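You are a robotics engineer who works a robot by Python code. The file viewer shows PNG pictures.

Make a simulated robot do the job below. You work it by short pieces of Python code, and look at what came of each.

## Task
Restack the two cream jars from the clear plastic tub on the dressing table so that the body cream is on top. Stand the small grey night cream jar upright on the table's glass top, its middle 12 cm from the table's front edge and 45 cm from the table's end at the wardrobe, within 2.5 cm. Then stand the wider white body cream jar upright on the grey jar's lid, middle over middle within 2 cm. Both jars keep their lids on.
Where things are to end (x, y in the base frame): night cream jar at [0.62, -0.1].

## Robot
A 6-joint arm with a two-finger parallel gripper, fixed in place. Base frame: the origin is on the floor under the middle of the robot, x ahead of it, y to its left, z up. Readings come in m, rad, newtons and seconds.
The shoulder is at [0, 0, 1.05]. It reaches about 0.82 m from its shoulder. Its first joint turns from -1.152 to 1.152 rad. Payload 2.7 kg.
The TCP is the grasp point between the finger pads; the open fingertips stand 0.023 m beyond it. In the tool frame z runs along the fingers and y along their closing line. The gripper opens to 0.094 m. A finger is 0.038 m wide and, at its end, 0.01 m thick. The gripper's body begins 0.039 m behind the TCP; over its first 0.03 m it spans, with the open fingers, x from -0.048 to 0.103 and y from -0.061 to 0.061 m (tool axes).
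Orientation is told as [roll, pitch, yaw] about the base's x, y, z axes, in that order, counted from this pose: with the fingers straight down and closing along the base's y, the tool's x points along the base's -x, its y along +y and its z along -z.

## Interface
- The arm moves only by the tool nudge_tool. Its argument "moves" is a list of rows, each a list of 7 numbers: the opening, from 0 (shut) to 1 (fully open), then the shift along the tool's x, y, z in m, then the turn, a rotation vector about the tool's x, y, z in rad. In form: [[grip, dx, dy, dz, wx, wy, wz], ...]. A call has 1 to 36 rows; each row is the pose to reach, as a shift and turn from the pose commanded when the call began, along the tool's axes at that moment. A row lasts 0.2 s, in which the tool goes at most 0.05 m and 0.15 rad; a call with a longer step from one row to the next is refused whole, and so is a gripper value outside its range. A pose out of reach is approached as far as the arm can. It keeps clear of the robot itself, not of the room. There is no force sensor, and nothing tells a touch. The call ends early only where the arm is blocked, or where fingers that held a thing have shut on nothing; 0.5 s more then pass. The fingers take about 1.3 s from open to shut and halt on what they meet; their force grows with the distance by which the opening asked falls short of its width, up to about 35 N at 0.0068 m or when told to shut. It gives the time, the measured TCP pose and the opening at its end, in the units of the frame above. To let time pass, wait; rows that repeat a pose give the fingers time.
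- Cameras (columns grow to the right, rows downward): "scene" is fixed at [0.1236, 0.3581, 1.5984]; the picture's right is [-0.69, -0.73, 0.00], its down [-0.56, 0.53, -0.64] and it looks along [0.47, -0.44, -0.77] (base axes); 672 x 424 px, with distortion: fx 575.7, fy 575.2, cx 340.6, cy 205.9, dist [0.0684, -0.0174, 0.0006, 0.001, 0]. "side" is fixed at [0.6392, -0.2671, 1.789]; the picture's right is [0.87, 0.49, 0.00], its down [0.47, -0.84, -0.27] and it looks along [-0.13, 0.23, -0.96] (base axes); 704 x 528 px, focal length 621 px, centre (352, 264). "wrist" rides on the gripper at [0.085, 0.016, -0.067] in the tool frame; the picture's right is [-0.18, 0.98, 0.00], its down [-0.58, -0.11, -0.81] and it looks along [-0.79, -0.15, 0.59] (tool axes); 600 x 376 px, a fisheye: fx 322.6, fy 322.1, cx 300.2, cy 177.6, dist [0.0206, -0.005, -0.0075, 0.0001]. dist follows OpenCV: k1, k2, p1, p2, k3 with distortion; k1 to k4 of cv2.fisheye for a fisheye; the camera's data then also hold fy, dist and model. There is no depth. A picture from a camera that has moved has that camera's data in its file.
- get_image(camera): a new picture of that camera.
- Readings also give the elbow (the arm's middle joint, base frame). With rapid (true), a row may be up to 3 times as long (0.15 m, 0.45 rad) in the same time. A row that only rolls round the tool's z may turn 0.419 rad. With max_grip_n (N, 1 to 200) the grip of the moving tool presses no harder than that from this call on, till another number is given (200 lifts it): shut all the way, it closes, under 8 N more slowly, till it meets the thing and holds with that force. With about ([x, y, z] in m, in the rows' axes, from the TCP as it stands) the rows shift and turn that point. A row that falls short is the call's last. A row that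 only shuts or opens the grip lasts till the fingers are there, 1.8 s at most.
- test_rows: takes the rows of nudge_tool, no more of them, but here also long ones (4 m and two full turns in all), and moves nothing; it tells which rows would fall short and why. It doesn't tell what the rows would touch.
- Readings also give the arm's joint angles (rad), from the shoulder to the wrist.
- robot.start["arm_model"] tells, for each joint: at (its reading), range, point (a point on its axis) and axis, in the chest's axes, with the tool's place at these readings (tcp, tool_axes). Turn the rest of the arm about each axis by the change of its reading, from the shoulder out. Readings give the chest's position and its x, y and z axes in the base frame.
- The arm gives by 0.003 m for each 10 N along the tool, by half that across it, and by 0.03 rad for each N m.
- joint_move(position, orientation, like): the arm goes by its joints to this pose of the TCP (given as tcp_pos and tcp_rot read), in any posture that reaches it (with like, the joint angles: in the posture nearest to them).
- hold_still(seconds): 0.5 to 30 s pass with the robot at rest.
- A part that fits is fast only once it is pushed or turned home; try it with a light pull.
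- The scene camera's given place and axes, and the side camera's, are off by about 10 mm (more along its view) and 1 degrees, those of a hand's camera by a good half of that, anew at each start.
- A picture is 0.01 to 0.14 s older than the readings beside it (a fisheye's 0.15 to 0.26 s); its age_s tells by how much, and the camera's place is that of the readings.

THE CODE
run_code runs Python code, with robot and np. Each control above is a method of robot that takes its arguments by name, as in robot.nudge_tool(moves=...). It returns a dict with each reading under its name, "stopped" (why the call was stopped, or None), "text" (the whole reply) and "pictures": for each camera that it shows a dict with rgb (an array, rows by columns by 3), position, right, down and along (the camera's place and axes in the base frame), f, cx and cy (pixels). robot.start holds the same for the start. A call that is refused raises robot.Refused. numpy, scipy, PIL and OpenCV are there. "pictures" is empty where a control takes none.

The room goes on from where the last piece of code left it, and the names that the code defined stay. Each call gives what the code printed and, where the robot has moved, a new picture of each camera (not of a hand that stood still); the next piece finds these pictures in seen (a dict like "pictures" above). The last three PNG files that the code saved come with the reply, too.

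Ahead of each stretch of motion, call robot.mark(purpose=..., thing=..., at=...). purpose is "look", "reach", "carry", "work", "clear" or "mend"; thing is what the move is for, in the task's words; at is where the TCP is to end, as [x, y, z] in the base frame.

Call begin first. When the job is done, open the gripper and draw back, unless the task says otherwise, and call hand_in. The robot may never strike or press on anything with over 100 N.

Request:
begin()

```text
The code runs in /workdir/runs/start0.
clock: 0.0
tcp_pos: [0.441, -0.0263, 1.1479]
tcp_rot: [0.001, -0.001, 0.001]
gripper_width: 0.0939
joint angles: [-0.052, 0.291, 0.0, 1.449, 0.0, 1.401, 0.051]
elbow: [0.1188, 0.0042, 1.3488]
chest position: [0.0002, 0.0003, 1.0501]
chest axes: [[1.0, 0.0, 0.0], [0.0, 1.0, 0.0], [0.0, 0.0, 1.0]]
at 0 s; pictures: scene, wrist, side
```

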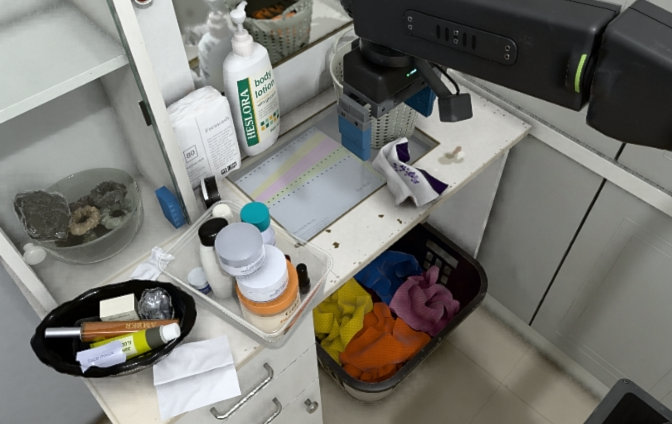

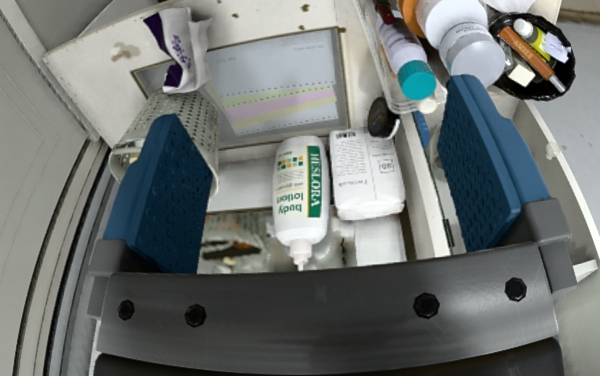

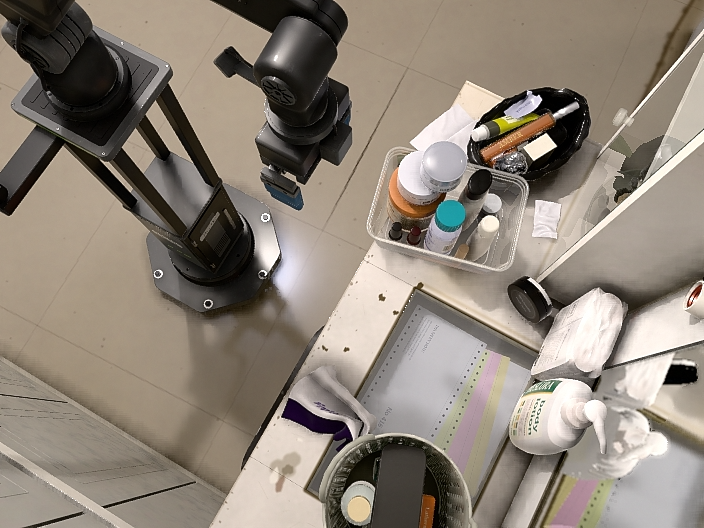

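```python
import cv2
from PIL import Image
st=robot.start
print({k:v for k,v in st.items() if k not in('pictures','text')})
for n,p in st['pictures'].items():
    print(n,{k:v for k,v in p.items() if k!='rgb'})
def crop(p,x0,y0,x1,y1,s,name):
    im=Image.fromarray(p['rgb'][y0:y1,x0:x1]).resize(((x1-x0)*s,(y1-y0)*s),Image.BICUBIC)
    im.save(name)
P0=st['pictures']
crop(P0['scene'],150,170,350,360,5,'a.png')
crop(P0['side'],350,120,550,290,5,'b.png')
crop(P0['wrist'],340,0,560,140,5,'c.png')
```

```text
{'stopped': None, 'clock': 0.0, 'tcp_pos': [0.441, -0.0263, 1.1479], 'tcp_rot': [0.001, -0.001, 0.001], 'gripper_width': 0.0939, 'joint angles': [-0.052, 0.291, 0.0, 1.449, 0.0, 1.401, 0.051], 'elbow': [0.1188, 0.0042, 1.3488], 'chest position': [0.0002, 0.0003, 1.0501], 'chest axes': [[1.0, 0.0, 0.0], [0.0, 1.0, 0.0], [0.0, 0.0, 1.0]], 'arm_model': {'at': [-0.05149, 0.29199, 0.0, 1.4481, 0.00017, 1.4008, 0.05079], 'range': [[-1.11701, 1.11701], [-1.46608, 2.05949], [0.0, 0.0], [0.03491, 2.56563], [-2.86234, 2.86234], [-2.00713, 2.00713], [-3.00197, 3.00197]], 'point': [[0.0, 0.0, -0.117], [0.0, 0.0, 0.0], [0.0276, 0.0014, 0.0919], [0.119, 0.0061, 0.2983], [0.2246, 0.0116, 0.3089], [0.4413, -0.0259, 0.2722], [0.4413, -0.0259, 0.2072]], 'axis': [[0.0, 0.0, -1.0], [-0.0515, 0.9987, 0.0], [0.0, 0.0, 0.0], [-0.0515, 0.9987, 0.0], [0.9844, 0.0508, -0.1685], [-0.0515, 0.9987, 0.0003], [0.0007, 0.0003, -1.0]], 'slides': [False, False, False, False, False, False, False], 'tcp': [0.4414, -0.0259, 0.1002], 'tool_axes': [[-1.0, -0.0008, -0.0007], [-0.0008, 1.0, 0.0003], [0.0007, 0.0003, -1.0]]}}
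scene {'position': array([0.1236, 0.3581, 1.5984]), 'right': array([-0.6871, -0.7266,  0.    ]), 'down': array([-0.5559,  0.5257, -0.6439]), 'along': array([ 0.4679, -0.4424, -0.7651]), 'f': 575.7, 'cx': 340.6, 'cy': 205.9, 'fy': 575.2, 'dist': array([ 0.0684, -0.0174,  0.0006,  0.001 ,  0.    ]), 'model': 'radial', 'age_s': 0.103}
wrist {'position': array([ 0.3558, -0.0091,  1.2177]), 'right': array([ 1.832e-01,  9.831e-01, -4.000e-04]), 'down': array([ 0.5813, -0.1081,  0.8065]), 'along': array([ 0.7928, -0.148 , -0.5913]), 'f': 322.6, 'cx': 300.2, 'cy': 177.6, 'fy': 322.1, 'dist': array([ 0.0206, -0.005 , -0.0075,  0.0001]), 'model': 'fisheye', 'age_s': 0.191}
side {'position': array([ 0.6392, -0.2671,  1.789 ]), 'right': array([0.874 , 0.4859, 0.    ]), 'down': array([ 0.4682, -0.8423, -0.267 ]), 'along': array([-0.1297,  0.2333, -0.9637]), 'f': 621.0, 'cx': 352.0, 'cy': 264.0, 'age_s': 0.084}
at 0 s; pictures: a.png, b.png, c.png
```

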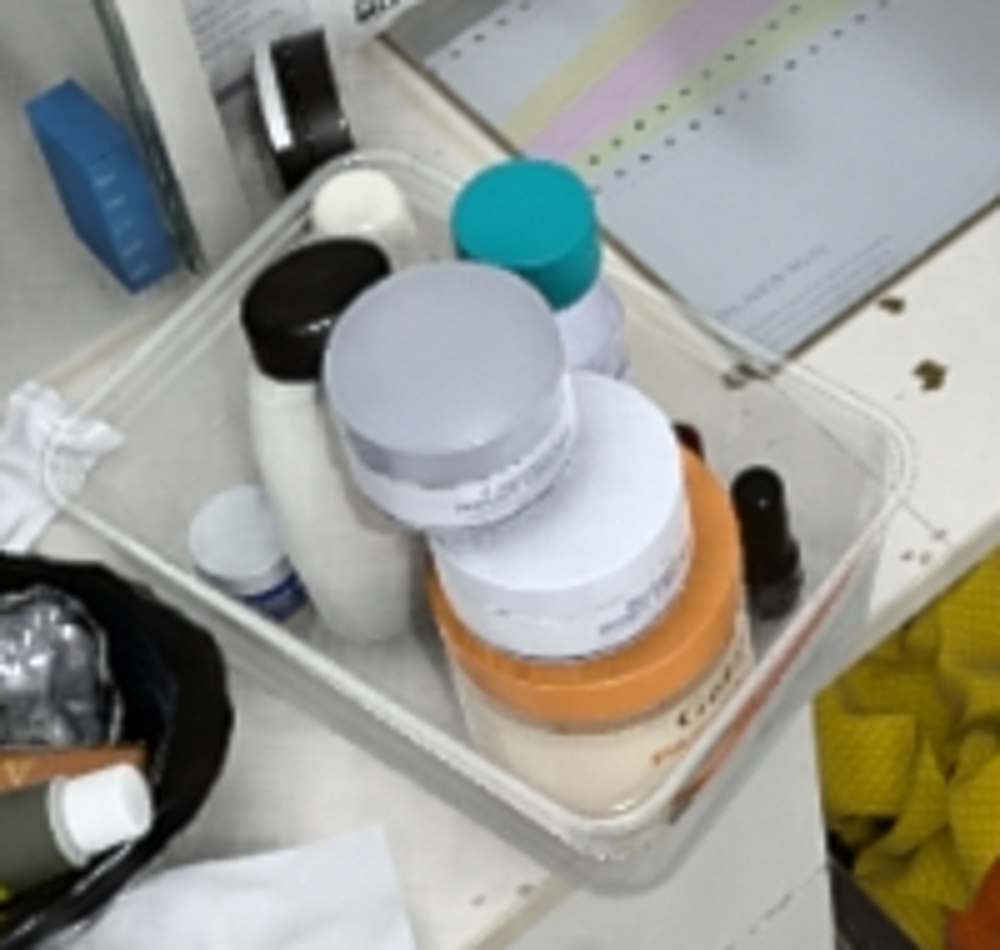

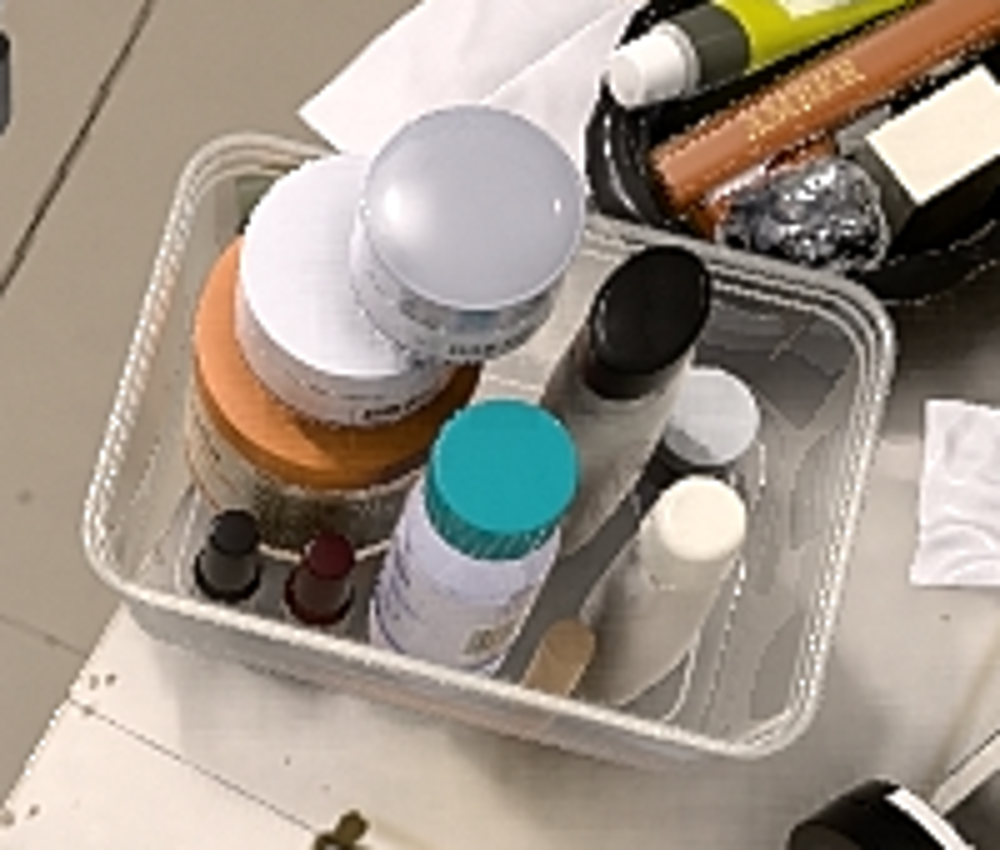

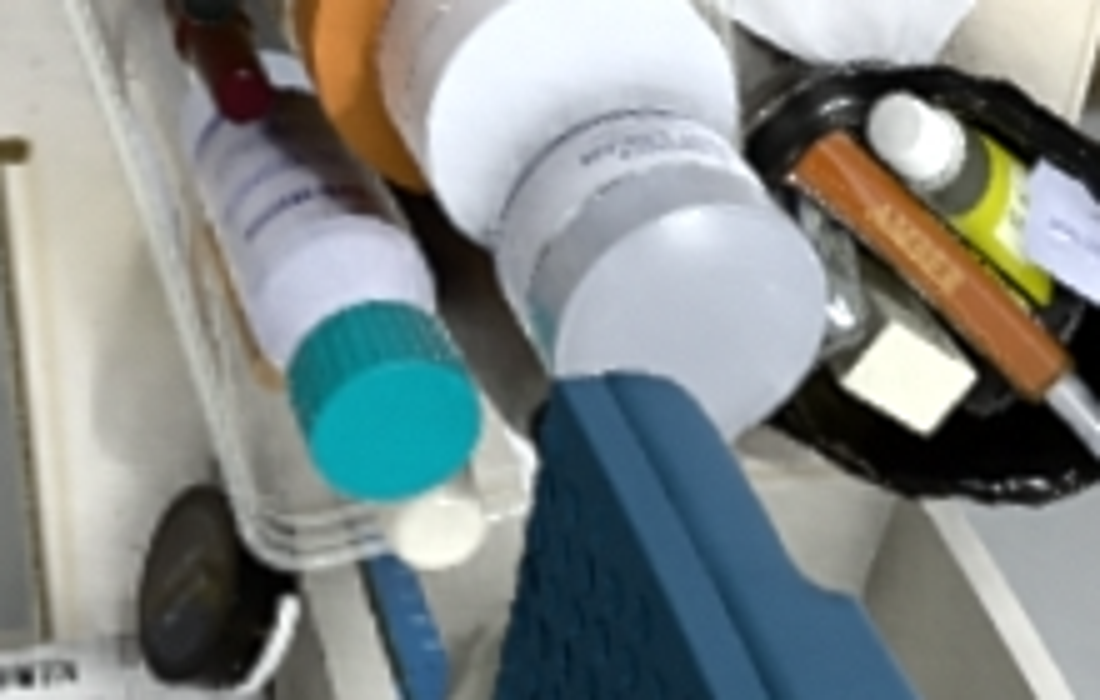

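```python
crop(P0['scene'],210,70,540,290,4,'a.png')
crop(P0['side'],220,240,570,528,4,'b.png')
crop(P0['wrist'],30,0,400,200,4,'c.png')
```

```text
at 0 s; pictures: a.png, b.png, c.png
```

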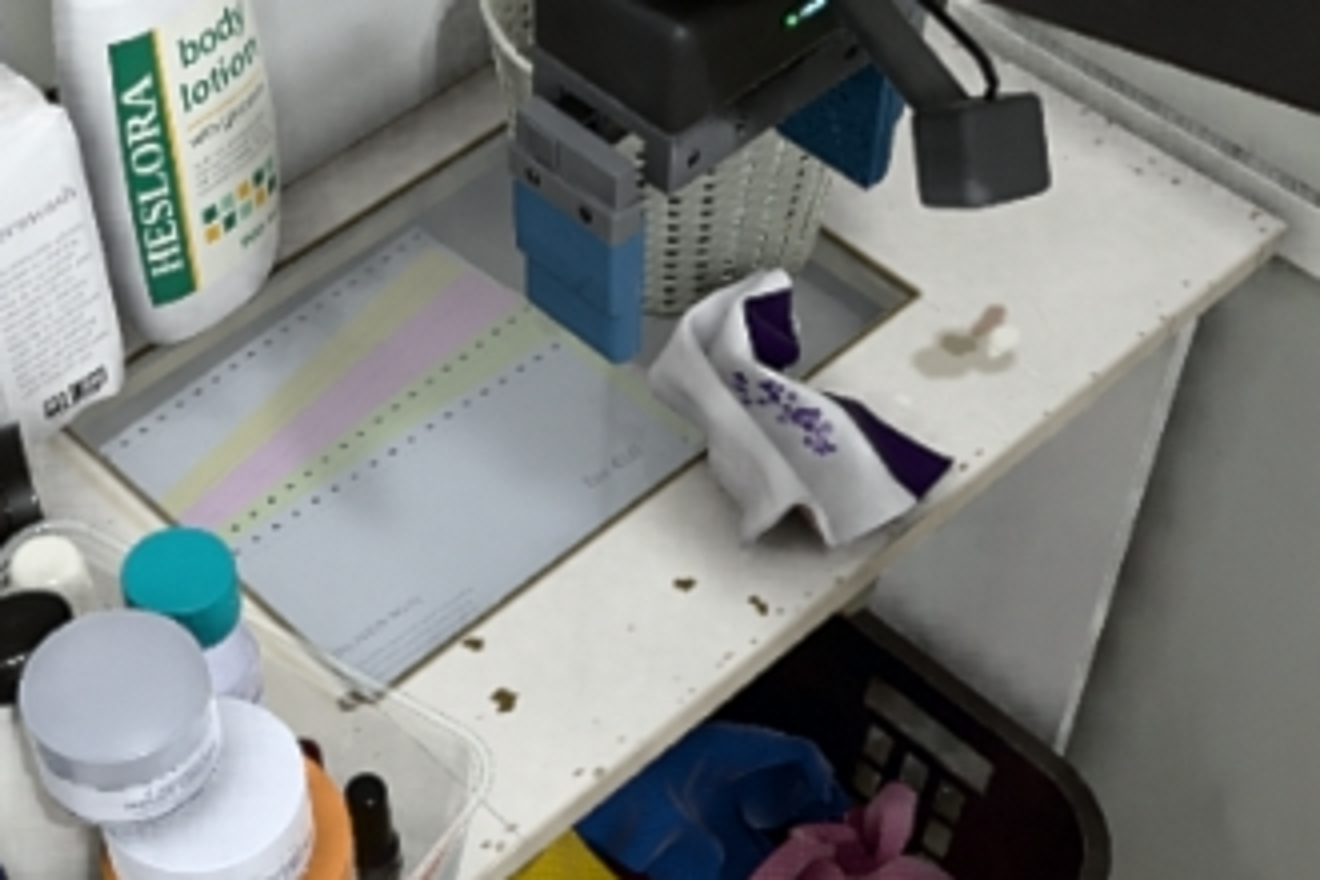

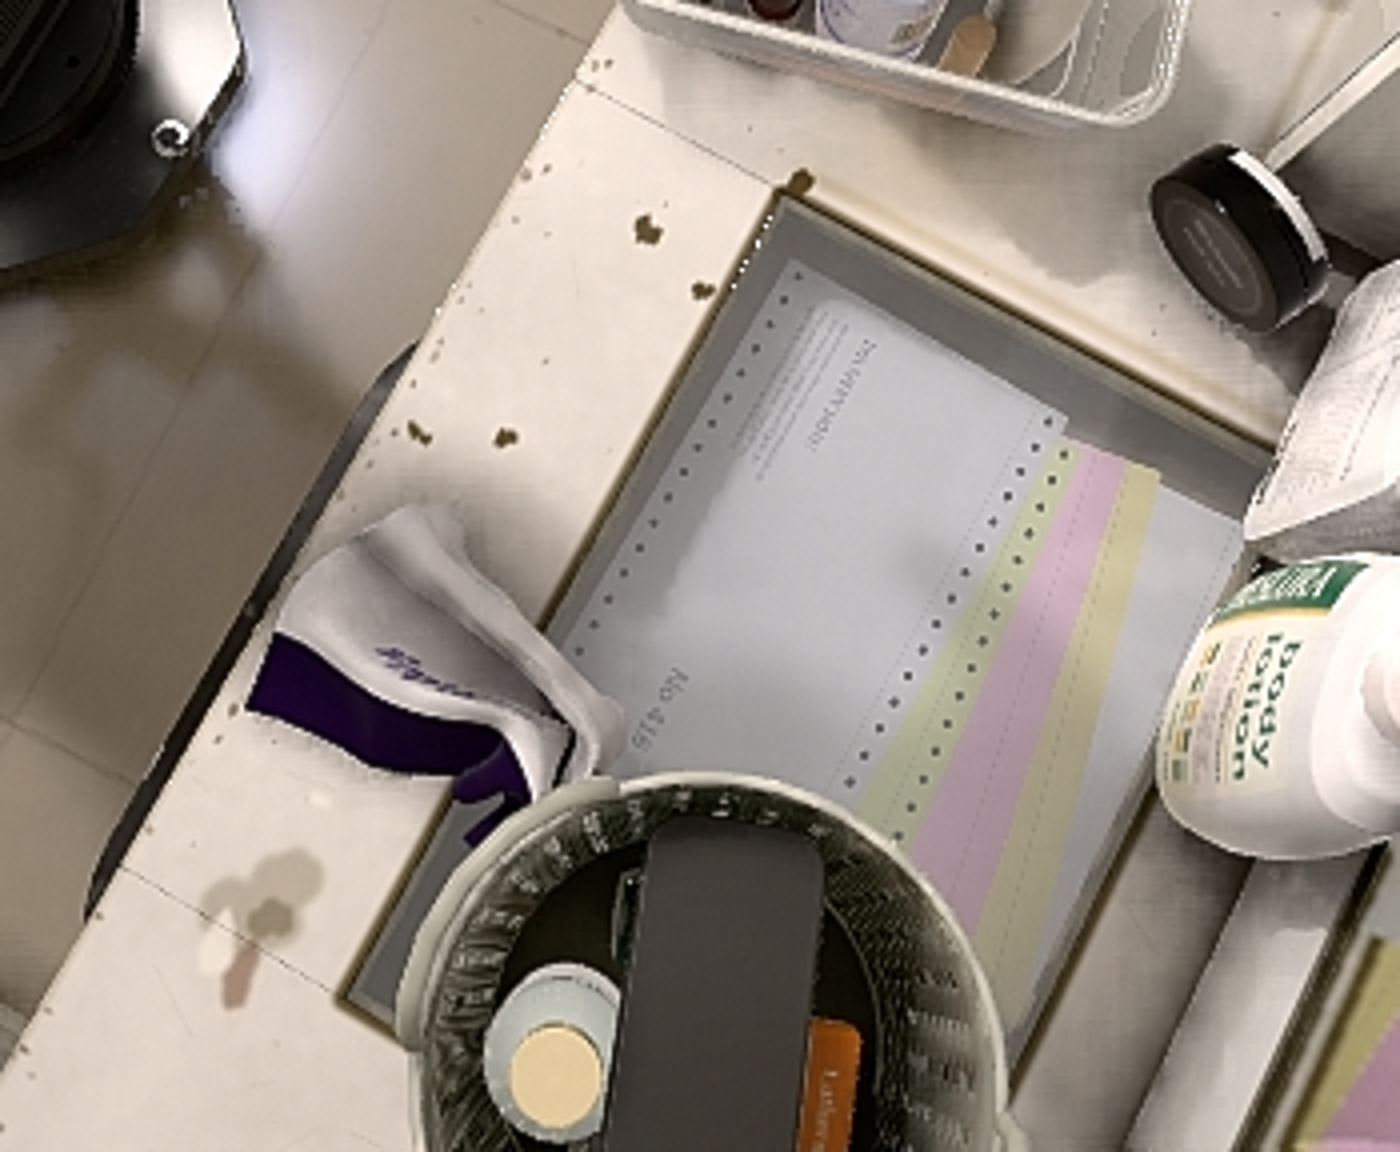

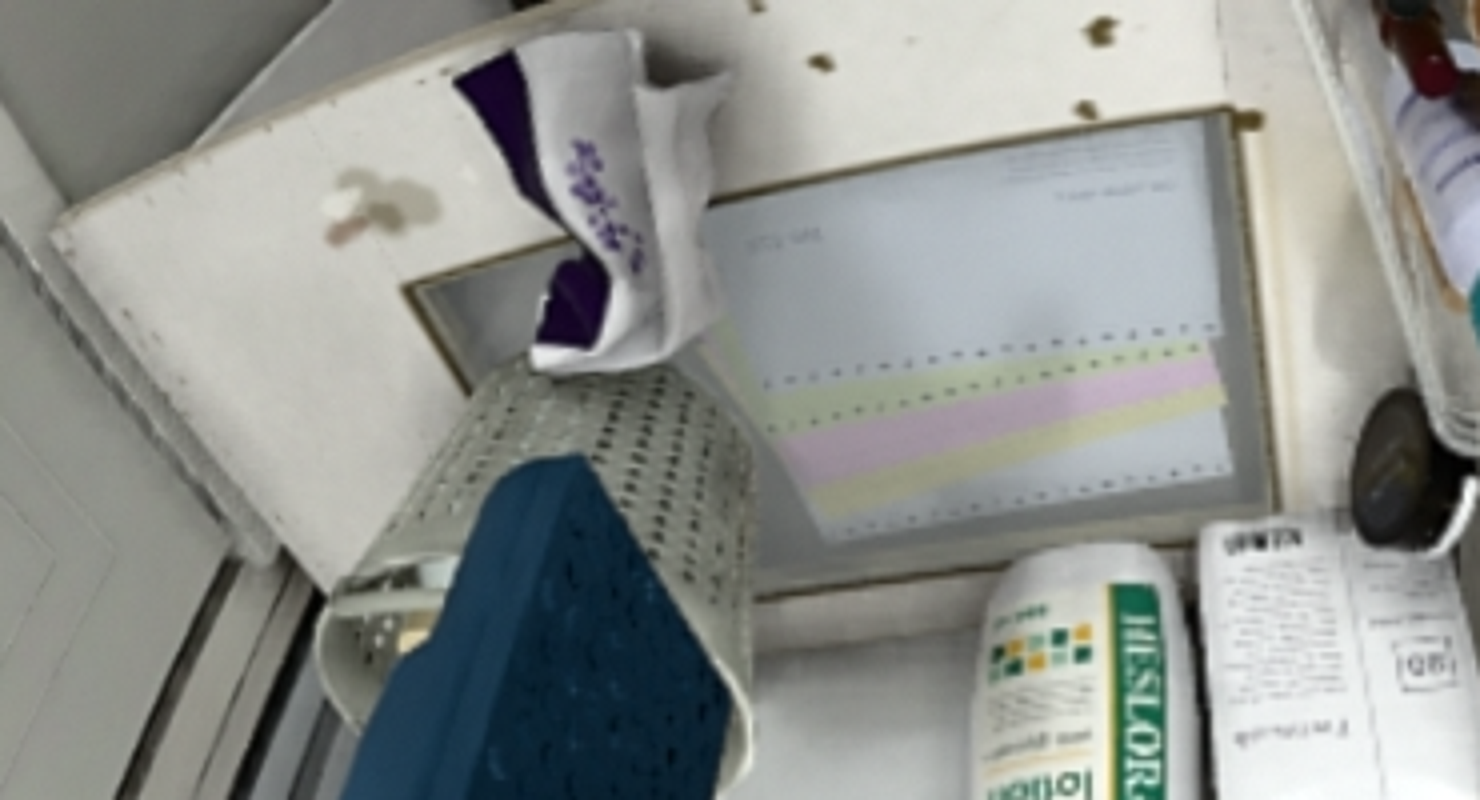

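```python
from scipy.spatial.transform import Rotation as Rot
from scipy.optimize import least_squares
def cam(p):
    R=np.array([p['right'],p['down'],p['along']]).T
    u,s,vt=np.linalg.svd(R); R=u@vt
    return dict(R=R,t=np.array(p['position'],float),fx=p['f'],fy=p.get('fy',p['f']),cx=p['cx'],cy=p['cy'],dist=np.array(p.get('dist',[0]*5),float),model=p.get('model','radial'))
def proj(c,X):
    X=np.atleast_2d(X); q=(X-c['t'])@c['R']
    d=c['dist']
    if c['model']=='fisheye':
        r=np.hypot(q[:,0],q[:,1]); th=np.arctan2(r,q[:,2])
        td=th*(1+d[0]*th**2+d[1]*th**4+d[2]*th**6+d[3]*th**8)
        x=q[:,0]/r*td;y=q[:,1]/r*td
    else:
        a=q[:,0]/q[:,2];b=q[:,1]/q[:,2];r2=a*a+b*b
        k=1+d[0]*r2+d[1]*r2**2+d[4]*r2**3
        x=a*k+2*d[2]*a*b+d[3]*(r2+2*a*a);y=b*k+d[2]*(r2+2*b*b)+2*d[3]*a*b
    return np.c_[c['fx']*x+c['cx'],c['fy']*y+c['cy']]
def ray(c,uv):
    K=np.array([[c['fx'],0,c['cx']],[0,c['fy'],c['cy']],[0,0,1]])
    p=np.array(uv,float).reshape(1,1,2)
    n=(cv2.fisheye.undistortPoints(p,K,c['dist']) if c['model']=='fisheye' else cv2.undistortPoints(p,K,c['dist'])).ravel()
    v=c['R']@np.r_[n,1];return v/np.linalg.norm(v)
def onz(c,uv,z):
    v=ray(c,uv);return c['t']+v*(z-c['t'][2])/v[2]
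def tri(obs):
    A=np.zeros((3,3));b=np.zeros(3)
    for c,uv in obs:
        v=ray(c,uv);M=np.eye(3)-np.outer(v,v);A+=M;b+=M@c['t']
    return np.linalg.solve(A,b)
def adj(c,d):
    c=dict(c);c['t']=c['t']+c['R']@d[:3];c['R']=c['R']@Rot.from_rotvec(d[3:]).as_matrix();return c
C0={n:cam(p) for n,p in P0.items()}
def px(X,Y,x0,y0,s): return (X/s+x0-0.5,Y/s+y0-0.5)
sa=lambda X,Y:px(X,Y,210,70,4); sb=lambda X,Y:px(X,Y,220,240,4); sc=lambda X,Y:px(X,Y,30,0,4)
ta=lambda X,Y:px(X,Y,150,170,5); tb=lambda X,Y:px(X,Y,350,120,5); tc=lambda X,Y:px(X,Y,340,0,5)
pts={
'A':dict(scene=sa(505,700),side=sb(648,230),wrist=sc(1101,32)),
'B':dict(scene=sa(472,643),side=sb(703,291),wrist=sc(1086,109)),
'C':dict(scene=sa(684,583),side=sb(506,437),wrist=sc(821,62)),
'D':dict(scene=sa(759,604),side=sb(418,433)),
'G1':dict(scene=sa(921,293),side=sb(335,998),wrist=sc(403,288)),
'G2':dict(side=sb(782,187),wrist=sc(1231,106)),
'E':dict(scene=sa(350,702),side=sb(801,181),wrist=sc(1249,121)),
'S1':dict(scene=sa(958,343),side=sb(270,917),wrist=sc(385,217)),
'S2':dict(scene=sa(995,313),side=sb(234,995),wrist=sc(337,236)),
'TC':dict(scene=sa(1285,226),wrist=sc(52,232)),
'teal':dict(scene=ta(523,213),side=tb(505,465),wrist=tc(394,430)),
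'grey':dict(scene=ta(445,360),side=tb(474,208),wrist=tc(690,328)),
'wb':dict(scene=ta(357,203),side=tb(700,517),wrist=tc(440,533)),
'red':dict(scene=ta(685,435),side=tb(331,553),wrist=tc(243,95)),
'blk':dict(scene=ta(758,485),side=tb(235,530)),
'blkcap':dict(scene=ta(315,292),side=tb(652,308)),
}
for k,o in pts.items():
    X=tri([(C0[n],uv) for n,uv in o.items()])
    print(k,X.round(4),[ (proj(C0[n],X)[0]-uv).round(1) for n,uv in o.items()])
```

```text
A [ 0.5658 -0.0458  0.765 ] [array([-1. ,  5.6]), array([-3.8, -1.8]), array([-2.8,  8.9])]
B [ 0.5991 -0.0573  0.7632] [array([-0.6,  6. ]), array([-3.4, -1.6]), array([-2.5,  9. ])]
C [ 0.5566 -0.1513  0.7645] [array([-0.7,  6. ]), array([-3.6, -1.6]), array([-2.2,  9.3])]
D [ 0.5297 -0.1696  0.7759] [array([-1.5, -0.1]), array([-1.6,  0.3])]
G1 [ 0.6062 -0.3759  0.7642] [array([-1.1,  6.4]), array([-3.8, -0.3]), array([-1.3,  7.9])]
G2 [0.612  0.0068 0.7259] [array([-0.8,  0.7]), array([1.1, 0.4])]
E [0.613  0.0044 0.764 ] [array([-1. ,  5.5]), array([-3.6, -1.5]), array([-2.7,  8.2])]
S1 [ 0.5686 -0.3618  0.7655] [array([-0.5,  6.3]), array([-3.7, -0.7]), array([-0.9,  8.4])]
S2 [ 0.5709 -0.3939  0.7626] [array([-0.7,  6.5]), array([-3.8, -0.6]), array([-1. ,  8.3])]
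TC [ 0.4751 -0.4668  0.8397] [array([-2.9,  6.5]), array([-5.1,  6.1])]
teal [0.6071 0.0811 0.9267] [array([-1. ,  5.9]), array([-2.9, -1.4]), array([-4.,  9.])]
grey [0.563  0.1388 0.9518] [array([-1. ,  5.5]), array([-3.3, -2. ]), array([-4.6,  9.2])]
wb [0.6655 0.1053 0.9006] [array([-1.3,  5.5]), array([-2.7, -1.3]), array([-3.8,  7.4])]
red [0.5653 0.0629 0.8359] [array([-1.6,  5.8]), array([-4.6, -2. ]), array([-3.8, 10. ])]
blk [0.5412 0.0523 0.8399] [array([-1.4, -0.2]), array([-1.4,  0.3])]
blkcap [0.6268 0.1405 0.9375] [array([-1.2, -0.3]), array([-1.2,  0.4])]
at 0 s; pictures: none, as the robot has not moved
```

```python
crop(P0['scene'],320,50,480,180,7,'a.png')
crop(P0['side'],240,90,370,220,8,'b.png')
crop(P0['side'],0,0,300,330,4,'c.png')
```

```text
at 0 s; pictures: a.png, b.png, c.png
```

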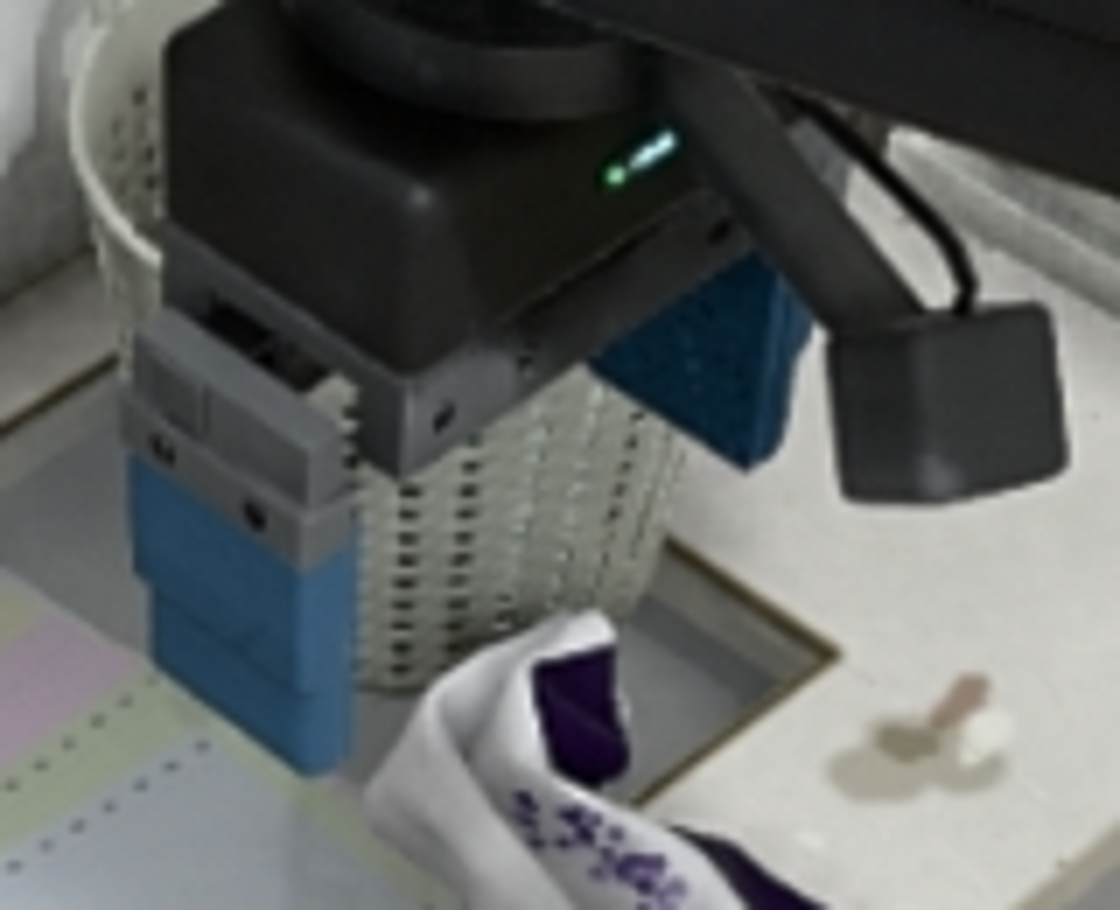

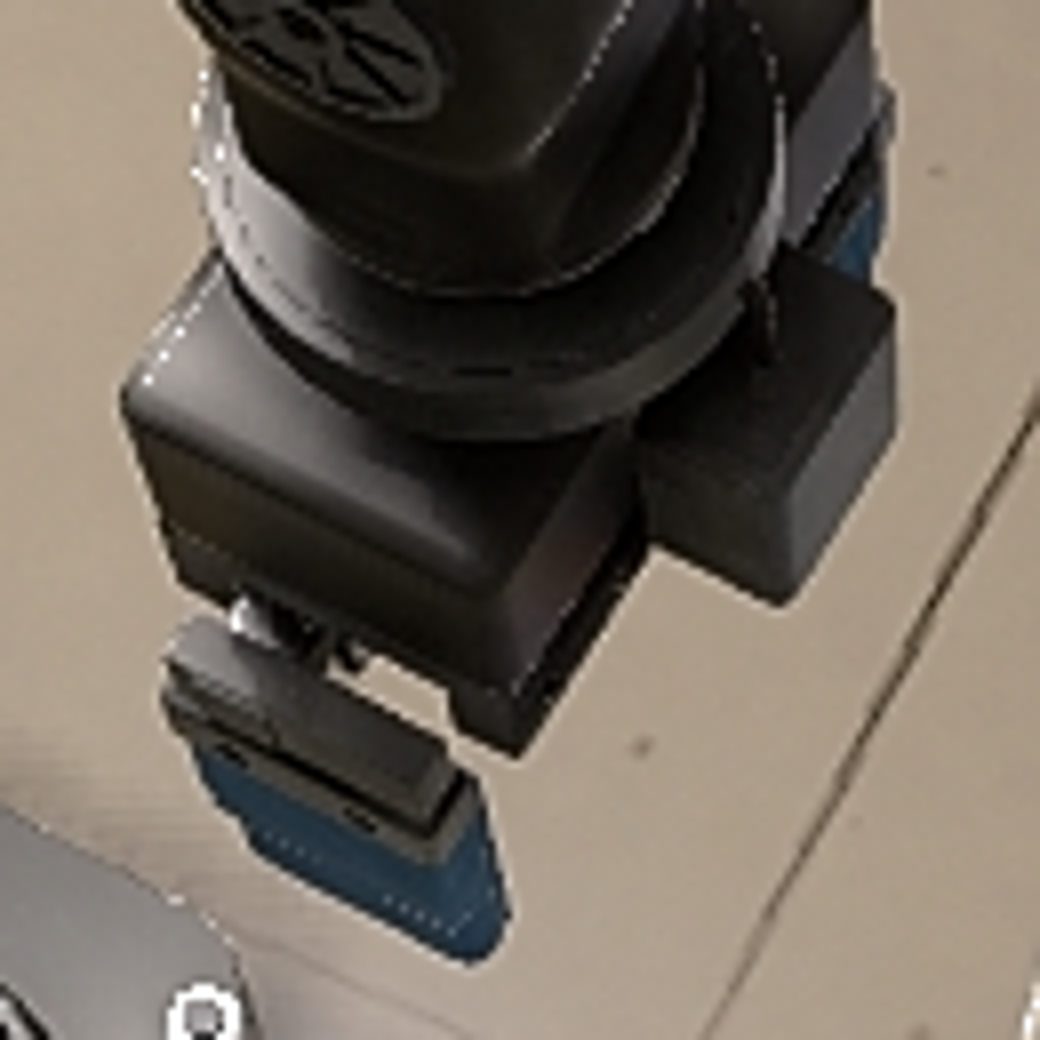

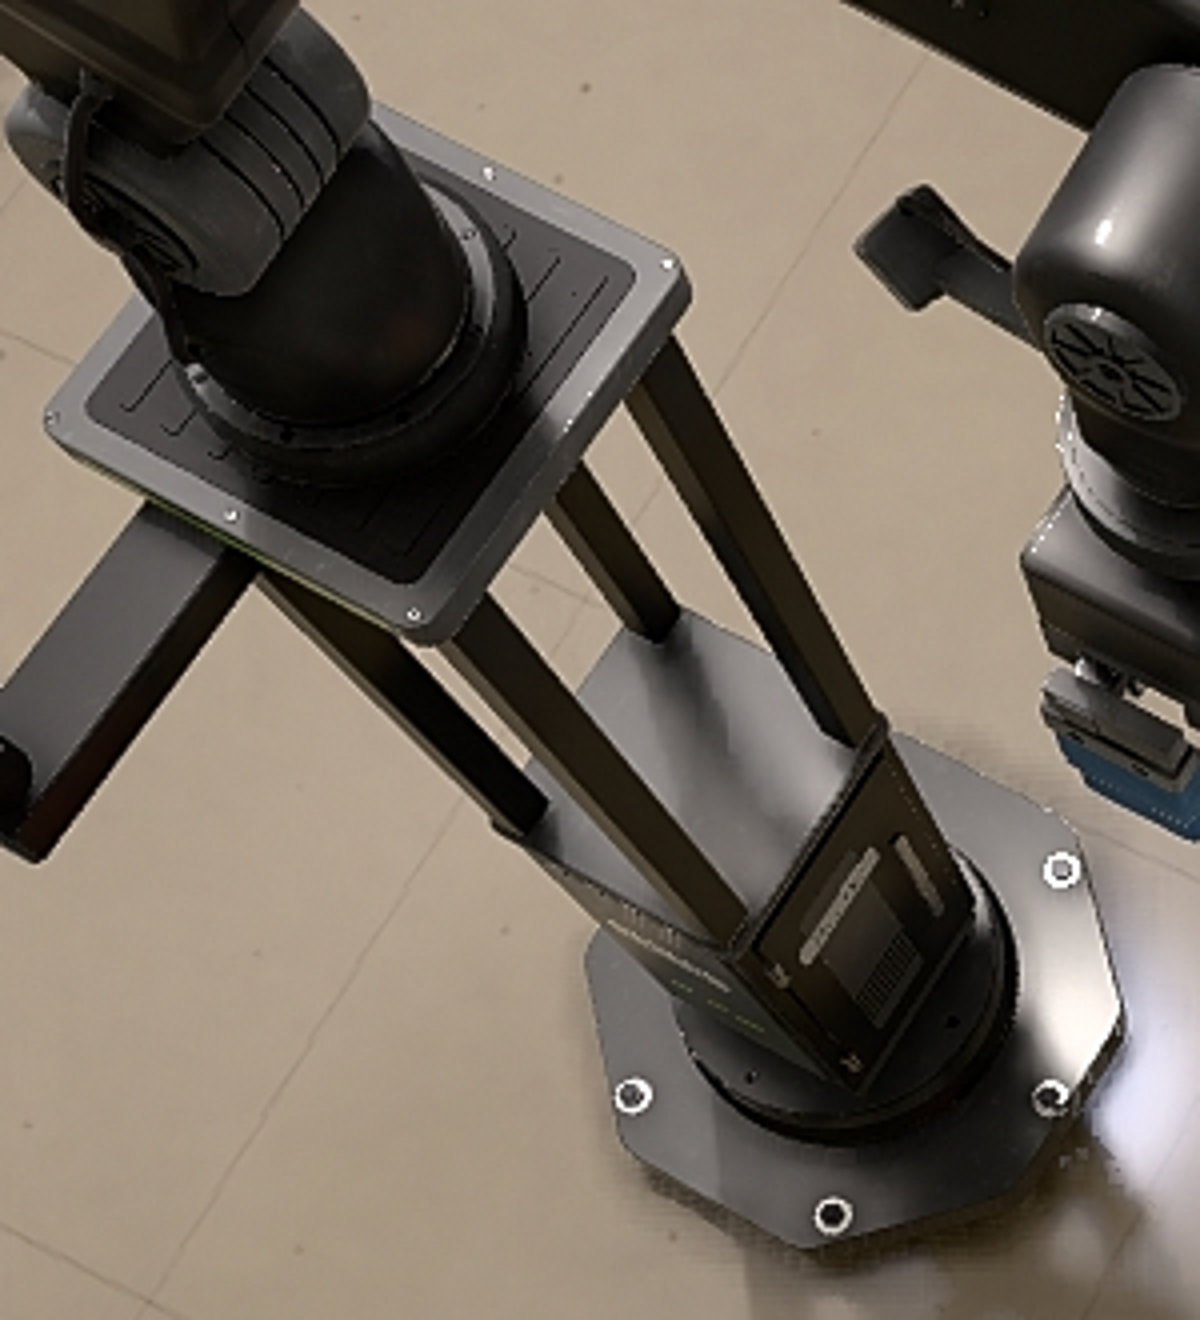

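```python
Rd=np.diag([-1.,1,-1])
def toolR(rpy): return Rot.from_euler('xyz',rpy).as_matrix()@Rd
T0=np.array(st['tcp_pos']);R0=toolR(st['tcp_rot'])
fa=lambda X,Y:px(X,Y,320,50,7); fb=lambda X,Y:px(X,Y,240,90,8); fc=lambda X,Y:px(X,Y,0,0,4)
fing=[('scene',(-.019,.057,.023),fa(152,664)),('scene',(.019,.057,.023),fa(310,780)),('scene',(.019,.047,.023),fa(350,760)),('scene',(.019,-.047,.023),fa(747,472)),
('side',(.019,-.057,.023),fb(250,852)),('side',(-.019,-.057,.023),fb(478,970)),
('wrist',(.019,-.047,.023),sc(583,455)),('wrist',(.019,.047,.023),tc(553,377))]
for n,q,uv in fing: print(n,(proj(C0[n],T0+R0@np.array(q))[0]-uv).round(1))
bolts=[(60,fc(1062,870)),(0,fc(1049,1098)),(-60,fc(833,1215)),(-120,fc(633,1096))]
scr=[((1,1),fc(667,264)),((0,1),fc(489,173)),((1,-1),fc(414,613)),((0,-1),fc(232,515)),((-1,-1),fc(51,417))]
names=list(pts);cn=['scene','side','wrist']
tabl=['A','B','C','D','G1','G2','E','S1','S2','TC']
def unpack(v):
    C={n:adj(C0[n],v[6*i:6*i+6]) for i,n in enumerate(cn)}
    return C,v[18:24],v[24:].reshape(-1,3)
def res(v):
    C,(zt,rb,zb,a,b,zp),X=unpack(v);r=[]
    for i,n in enumerate(cn):
        s=np.array([.007,.007,.012,.012,.012,.012])*(0.6 if n=='wrist' else 1)
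        r+=list(v[6*i:6*i+6]/s)
    for k,x in zip(names,X):
        for n,uv in pts[k].items(): r+=list((proj(C[n],x)[0]-uv)/0.5)
        if k in tabl: r.append((x[2]-zt)/.0007)
    for n,q,uv in fing: r+=list((proj(C[n],T0+R0@np.array(q))[0]-uv)/(2.5 if n=='wrist' else 1.2))
    for an,uv in bolts: r+=list((proj(C['side'],[rb*np.cos(np.radians(an)),rb*np.sin(np.radians(an)),zb])[0]-uv)/.6)
    r.append((zb-.025)/.01)
    for (i,j),uv in scr: r+=list((proj(C['side'],[a*i,b*j,zp])[0]-uv)/.6)
    return np.array(r)
v0=np.r_[np.zeros(18),.76,.17,.02,.1,.1,.85,np.array([tri([(C0[n],uv) for n,uv in pts[k].items()]) for k in names]).ravel()]
sol=least_squares(res,v0,loss='soft_l1')
C,ex,X=unpack(sol.x)
print(sol.cost,sol.x[:18].reshape(3,6).round(4),ex.round(4))
for k,x in zip(names,X): print(k,x.round(4),[ (proj(C[n],x)[0]-uv).round(1) for n,uv in pts[k].items()])
for n,q,uv in fing: print(n,(proj(C[n],T0+R0@np.array(q))[0]-uv).round(1))
print(res(sol.x)[-19:].round(1))
cov=np.linalg.inv(sol.jac.T@sol.jac);print(np.sqrt(np.diag(cov))[18:].round(4))
```

```text
scene [ 5.2 14.6]
scene [ 6.1 15.5]
scene [ 6.6 13.9]
scene [ 4.7 15.9]
side [-6.5 -1.1]
side [-6.4 -0.8]
wrist [ -5.8 -11.1]
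wrist [-30.7 -10.9]
21.613924369743277 [[ 0.014   0.0036  0.0033 -0.0195 -0.0116  0.0054]
 [-0.0056 -0.0029  0.0126 -0.0015 -0.0047 -0.0024]
 [-0.0068 -0.0071  0.009  -0.0079  0.0048  0.0011]] [0.747  0.175  0.0291 0.0873 0.0878 0.8998]
A [ 0.5611 -0.0453  0.7471] [array([-0.2, -0. ]), array([-0.1,  0.1]), array([-0. , -0.1])]
B [ 0.5939 -0.0566  0.7469] [array([0.4, 0.1]), array([ 0. , -0.1]), array([0.1, 0.3])]
C [ 0.5516 -0.1511  0.747 ] [array([0.1, 0.2]), array([-0.1,  0.1]), array([0.1, 0.2])]
D [ 0.5191 -0.1673  0.7471] [array([0.1, 0.1]), array([0.1, 0. ])]
G1 [ 0.6011 -0.3749  0.747 ] [array([-0.4, -0. ]), array([-0.,  0.]), array([-0.2, -0.2])]
G2 [ 0.6015 -0.001   0.7469] [array([-0.3,  0. ]), array([0.2, 0.2])]
E [0.6082 0.0053 0.7471] [array([ 0. , -0.1]), array([0.1, 0.2]), array([ 0.1, -0.3])]
S1 [ 0.5637 -0.3616  0.7472] [array([0.2, 0. ]), array([0.1, 0.2]), array([ 0.3, -0.2])]
S2 [ 0.5656 -0.3927  0.7465] [array([ 0.1, -0.3]), array([-0. , -0.5]), array([-0.1,  0.3])]
TC [ 0.5015 -0.5483  0.747 ] [array([-0.3, -0. ]), array([-0.3, -0.1])]
teal [0.6006 0.0806 0.9147] [array([0.2, 0.1]), array([0. , 0.2]), array([0.2, 0.1])]
grey [0.5572 0.1381 0.9391] [array([-0.1, -0.2]), array([ 0., -0.]), array([-0. , -0.1])]
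wb [0.6587 0.1051 0.8891] [array([ 0.2, -0.3]), array([ 0.3, -0. ]), array([ 0.1, -0.4])]
red [0.5598 0.0633 0.8204] [array([-0.6,  0.4]), array([-1.1, -0.2]), array([-0.4,  0.7])]
blk [0.5303 0.0566 0.8178] [array([0., 0.]), array([ 0., -0.])]
blkcap [0.6163 0.1445 0.9192] [array([-0., -0.]), array([-0.,  0.])]
scene [-0.6 -0.1]
scene [0.2 0.7]
scene [ 0.8 -0.9]
scene [0.1 0.5]
side [ 0.  -0.9]
side [ 0.6 -0.2]
wrist [-0.8 -0.7]
wrist [-2.2 -0. ]
[-2.5 -0.7  0.4 -1.2  1.2  0.4  0.2  1.9  0.4  0.2  0.2 -0.  -0.1 -0.1
  0.4 -0.5 -0.4  0.5 -0.1]
[0.005  0.0015 0.0099 0.0007 0.0006 0.0035 0.0019 0.0013 0.005  0.0021
 0.0014 0.005  0.0018 0.0013 0.005  0.0017 0.0014 0.005  0.002  0.0029
 0.0051 0.0022 0.0017 0.005  0.0023 0.0017 0.005  0.0019 0.0027 0.005
 0.0019 0.003  0.0051 0.0021 0.0042 0.005  0.002  0.0017 0.0029 0.0017
 0.0021 0.0026 0.0026 0.0021 0.0034 0.0021 0.0019 0.0042 0.0017 0.0017
 0.0041 0.0022 0.0022 0.003 ]
at 0 s; pictures: none, as the robot has not moved
```

```python
crop(P0['scene'],205,215,305,325,10,'a.png')
crop(P0['side'],380,132,480,232,10,'b.png')
crop(P0['wrist'],400,0,520,100,10,'c.png')
```

```text
at 0 s; pictures: a.png, b.png, c.png
```

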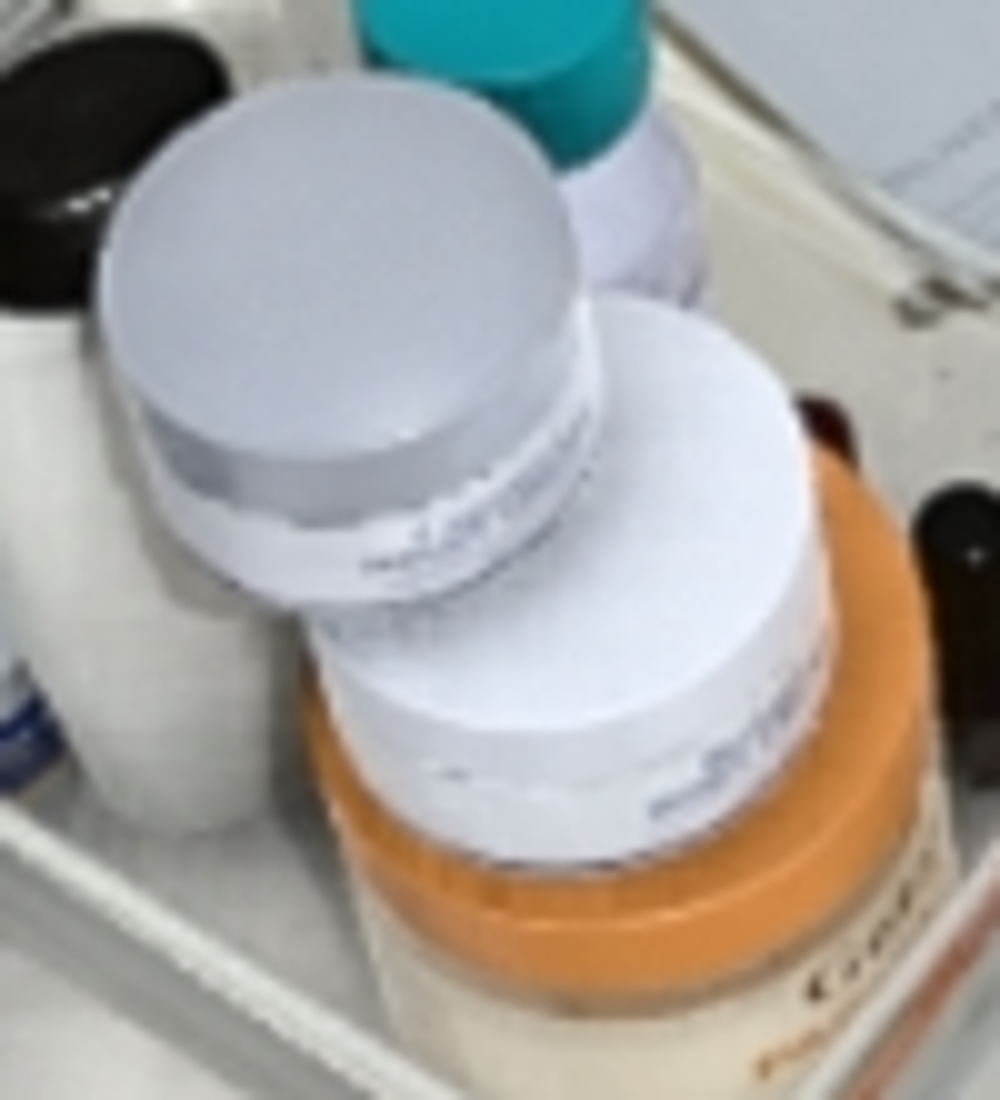

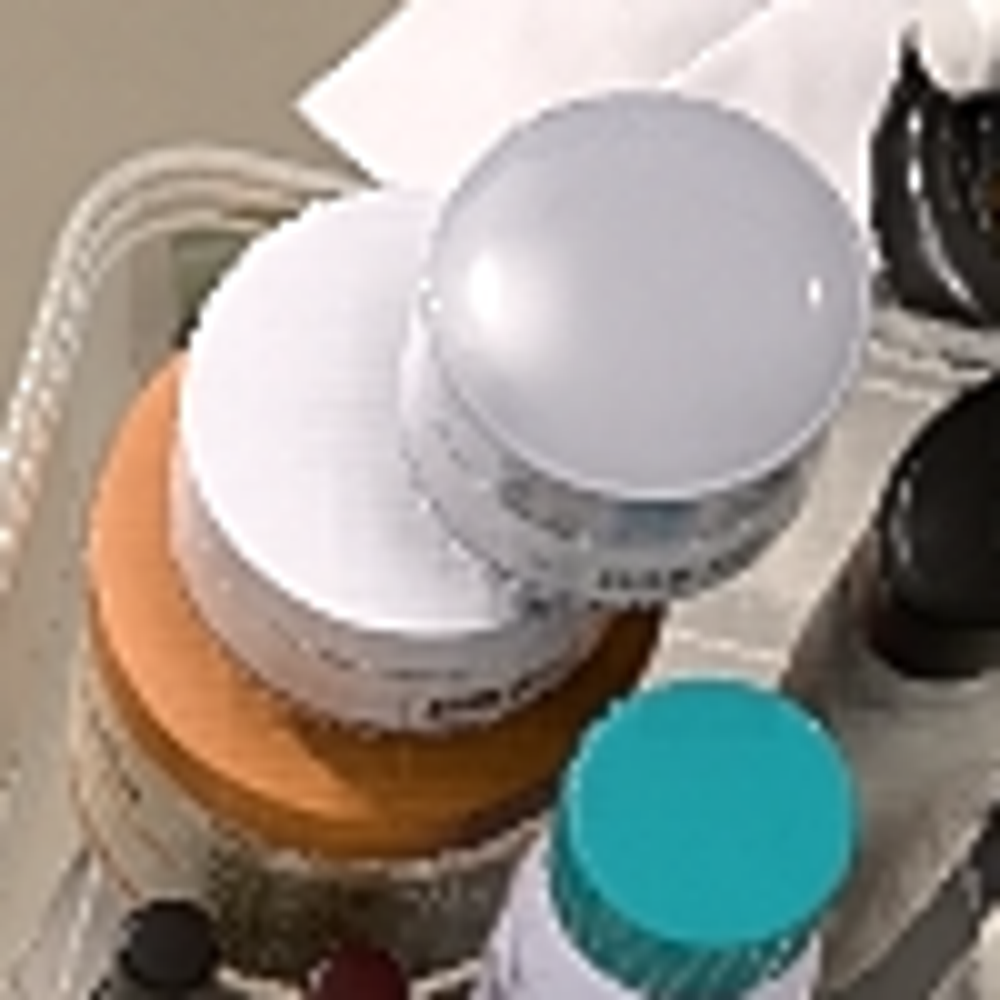

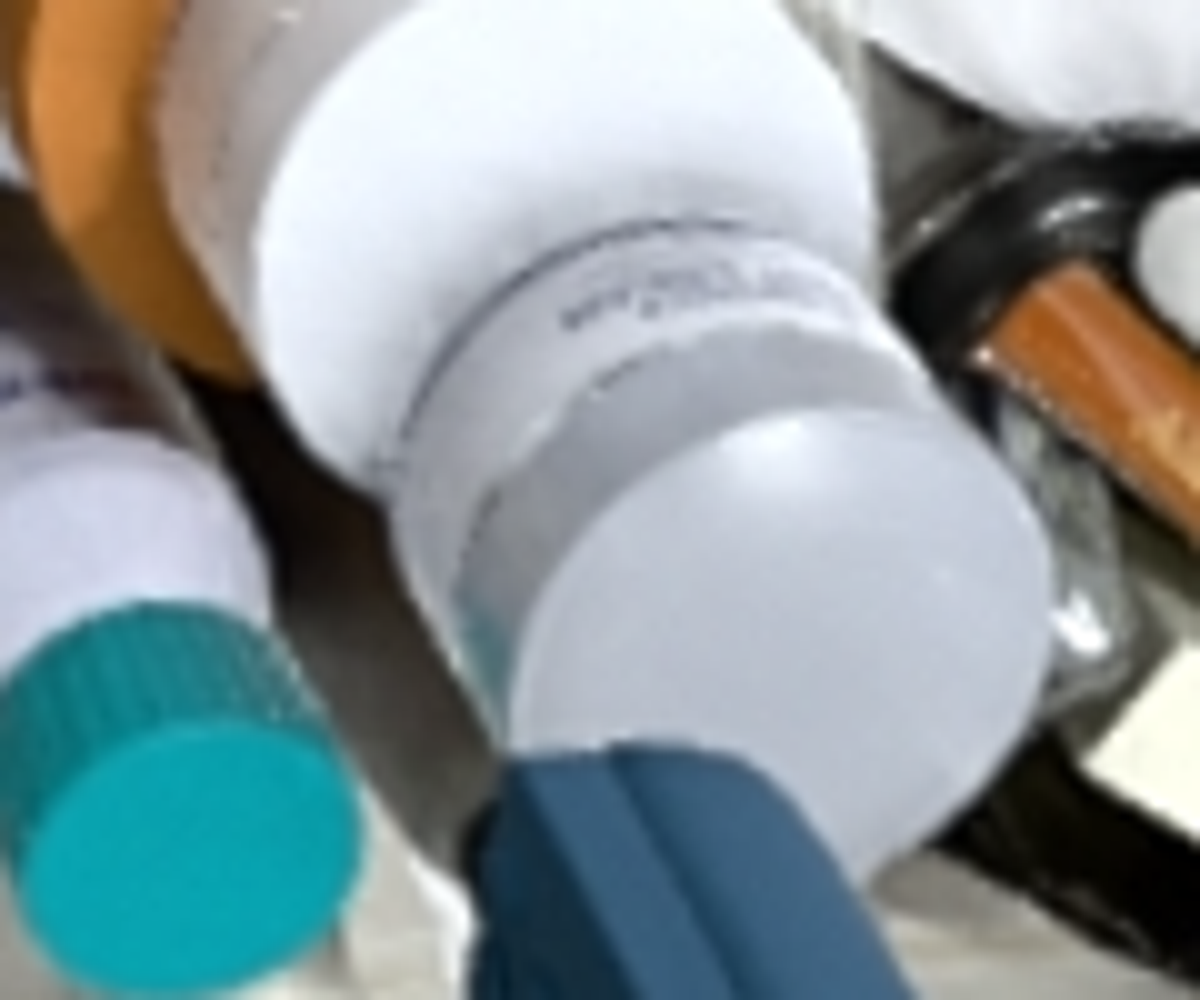

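```python
ja=lambda X,Y:px(X,Y,205,215,10); jb=lambda X,Y:px(X,Y,380,132,10); jc=lambda X,Y:px(X,Y,400,0,10)
def fitc(obs,x0,fix=None):
    def f(v):
        r=[]
        for c,uv in obs:
            p=onz(c,uv,v[2]); r.append(np.hypot(p[0]-v[0],p[1]-v[1])-v[3])
        if fix:
            for i,val in fix.items(): r.append((v[i]-val)*10)
        return np.array(r)*1000
    s=least_squares(f,x0);return s.x,np.sqrt(np.mean(s.fun**2))
def O(a=[],b=[],c=[]): return [(C['scene'],ja(*p)) for p in a]+[(C['side'],jb(*p)) for p in b]+[(C['wrist'],jc(*p)) for p in c]
circ={
'greytop':O([(101,270),(150,180),(250,95),(360,72),(480,103),(560,190),(575,260),(490,390),(400,443),(290,460),(180,420)],[(430,290),(490,160),(640,90),(780,140),(868,280),(800,445),(660,500),(510,450)],[(512,720),(590,560),(720,435),(850,405),(990,460),(1052,590),(1010,760),(900,855)]),
'greylidbot':O([(190,485),(330,527),(470,485)],[(530,525),(650,550)],[(470,550),(610,385),(780,320)]),
'greybot':O([(220,570),(340,607),(470,580),(560,510)],[(440,540),(530,600),(650,605),(760,555)],[(410,430),(490,305),(600,238),(720,222),(820,255)]),
'whitetop':O([(620,292),(720,325),(790,400),(815,490),(760,620),(650,700),(520,728),(400,705),(325,640)],[(400,187),(300,215),(220,300),(182,410),(215,520),(300,605),(420,635)],[(410,5),(310,130),(258,270),(275,410),(350,480),(790,20),(850,130)]),
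'whitebot':O([(400,805),(480,855),(580,868),(700,840),(800,740)],[(200,610),(270,690),(390,733),(500,720)],[(160,100),(180,10)]),
'orangetop':O([(850,475),(915,600),(900,730),(790,860),(600,922),(430,880)],[(150,385),(92,530),(130,660),(230,770),(370,815)],[(25,80),(70,230)]),
'teal':O([],[(570,810),(620,715),(715,678),(820,725),(855,810),(810,905),(710,940),(610,900)],[(25,880),(100,770),(230,722),(340,760),(358,850),(280,960)]),
}
F={}
for k,o in circ.items():
    F[k],e=fitc(o,[.55,.13,.9,.03]);print(k,F[k].round(4),round(e,2))
for k,t in (('greylidbot','greytop'),('greybot','greytop'),('whitebot','whitetop')):
    v,e=fitc(circ[k],F[k],{0:F[t][0],1:F[t][1]});print(k,v.round(4),e)
```

```text
greytop [0.5572 0.1383 0.9414 0.0324] 0.94
greylidbot [0.5565 0.1378 0.9322 0.0369] 0.59
greybot [0.557  0.1369 0.9061 0.0346] 0.88
whitetop [0.5328 0.1267 0.8947 0.0377] 0.68
whitebot [0.5333 0.1262 0.8509 0.0359] 0.66
orangetop [0.5317 0.1216 0.8493 0.0457] 0.47
teal [0.6008 0.0812 0.9149 0.0206] 0.53
greylidbot [0.5572 0.1382 0.9298 0.036 ] 0.5607720019025728
greybot [0.5573 0.1382 0.9054 0.0347] 1.0818283945199199
whitebot [0.5328 0.1266 0.8533 0.0368] 0.7108930735453985
at 0 s; pictures: none, as the robot has not moved
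```

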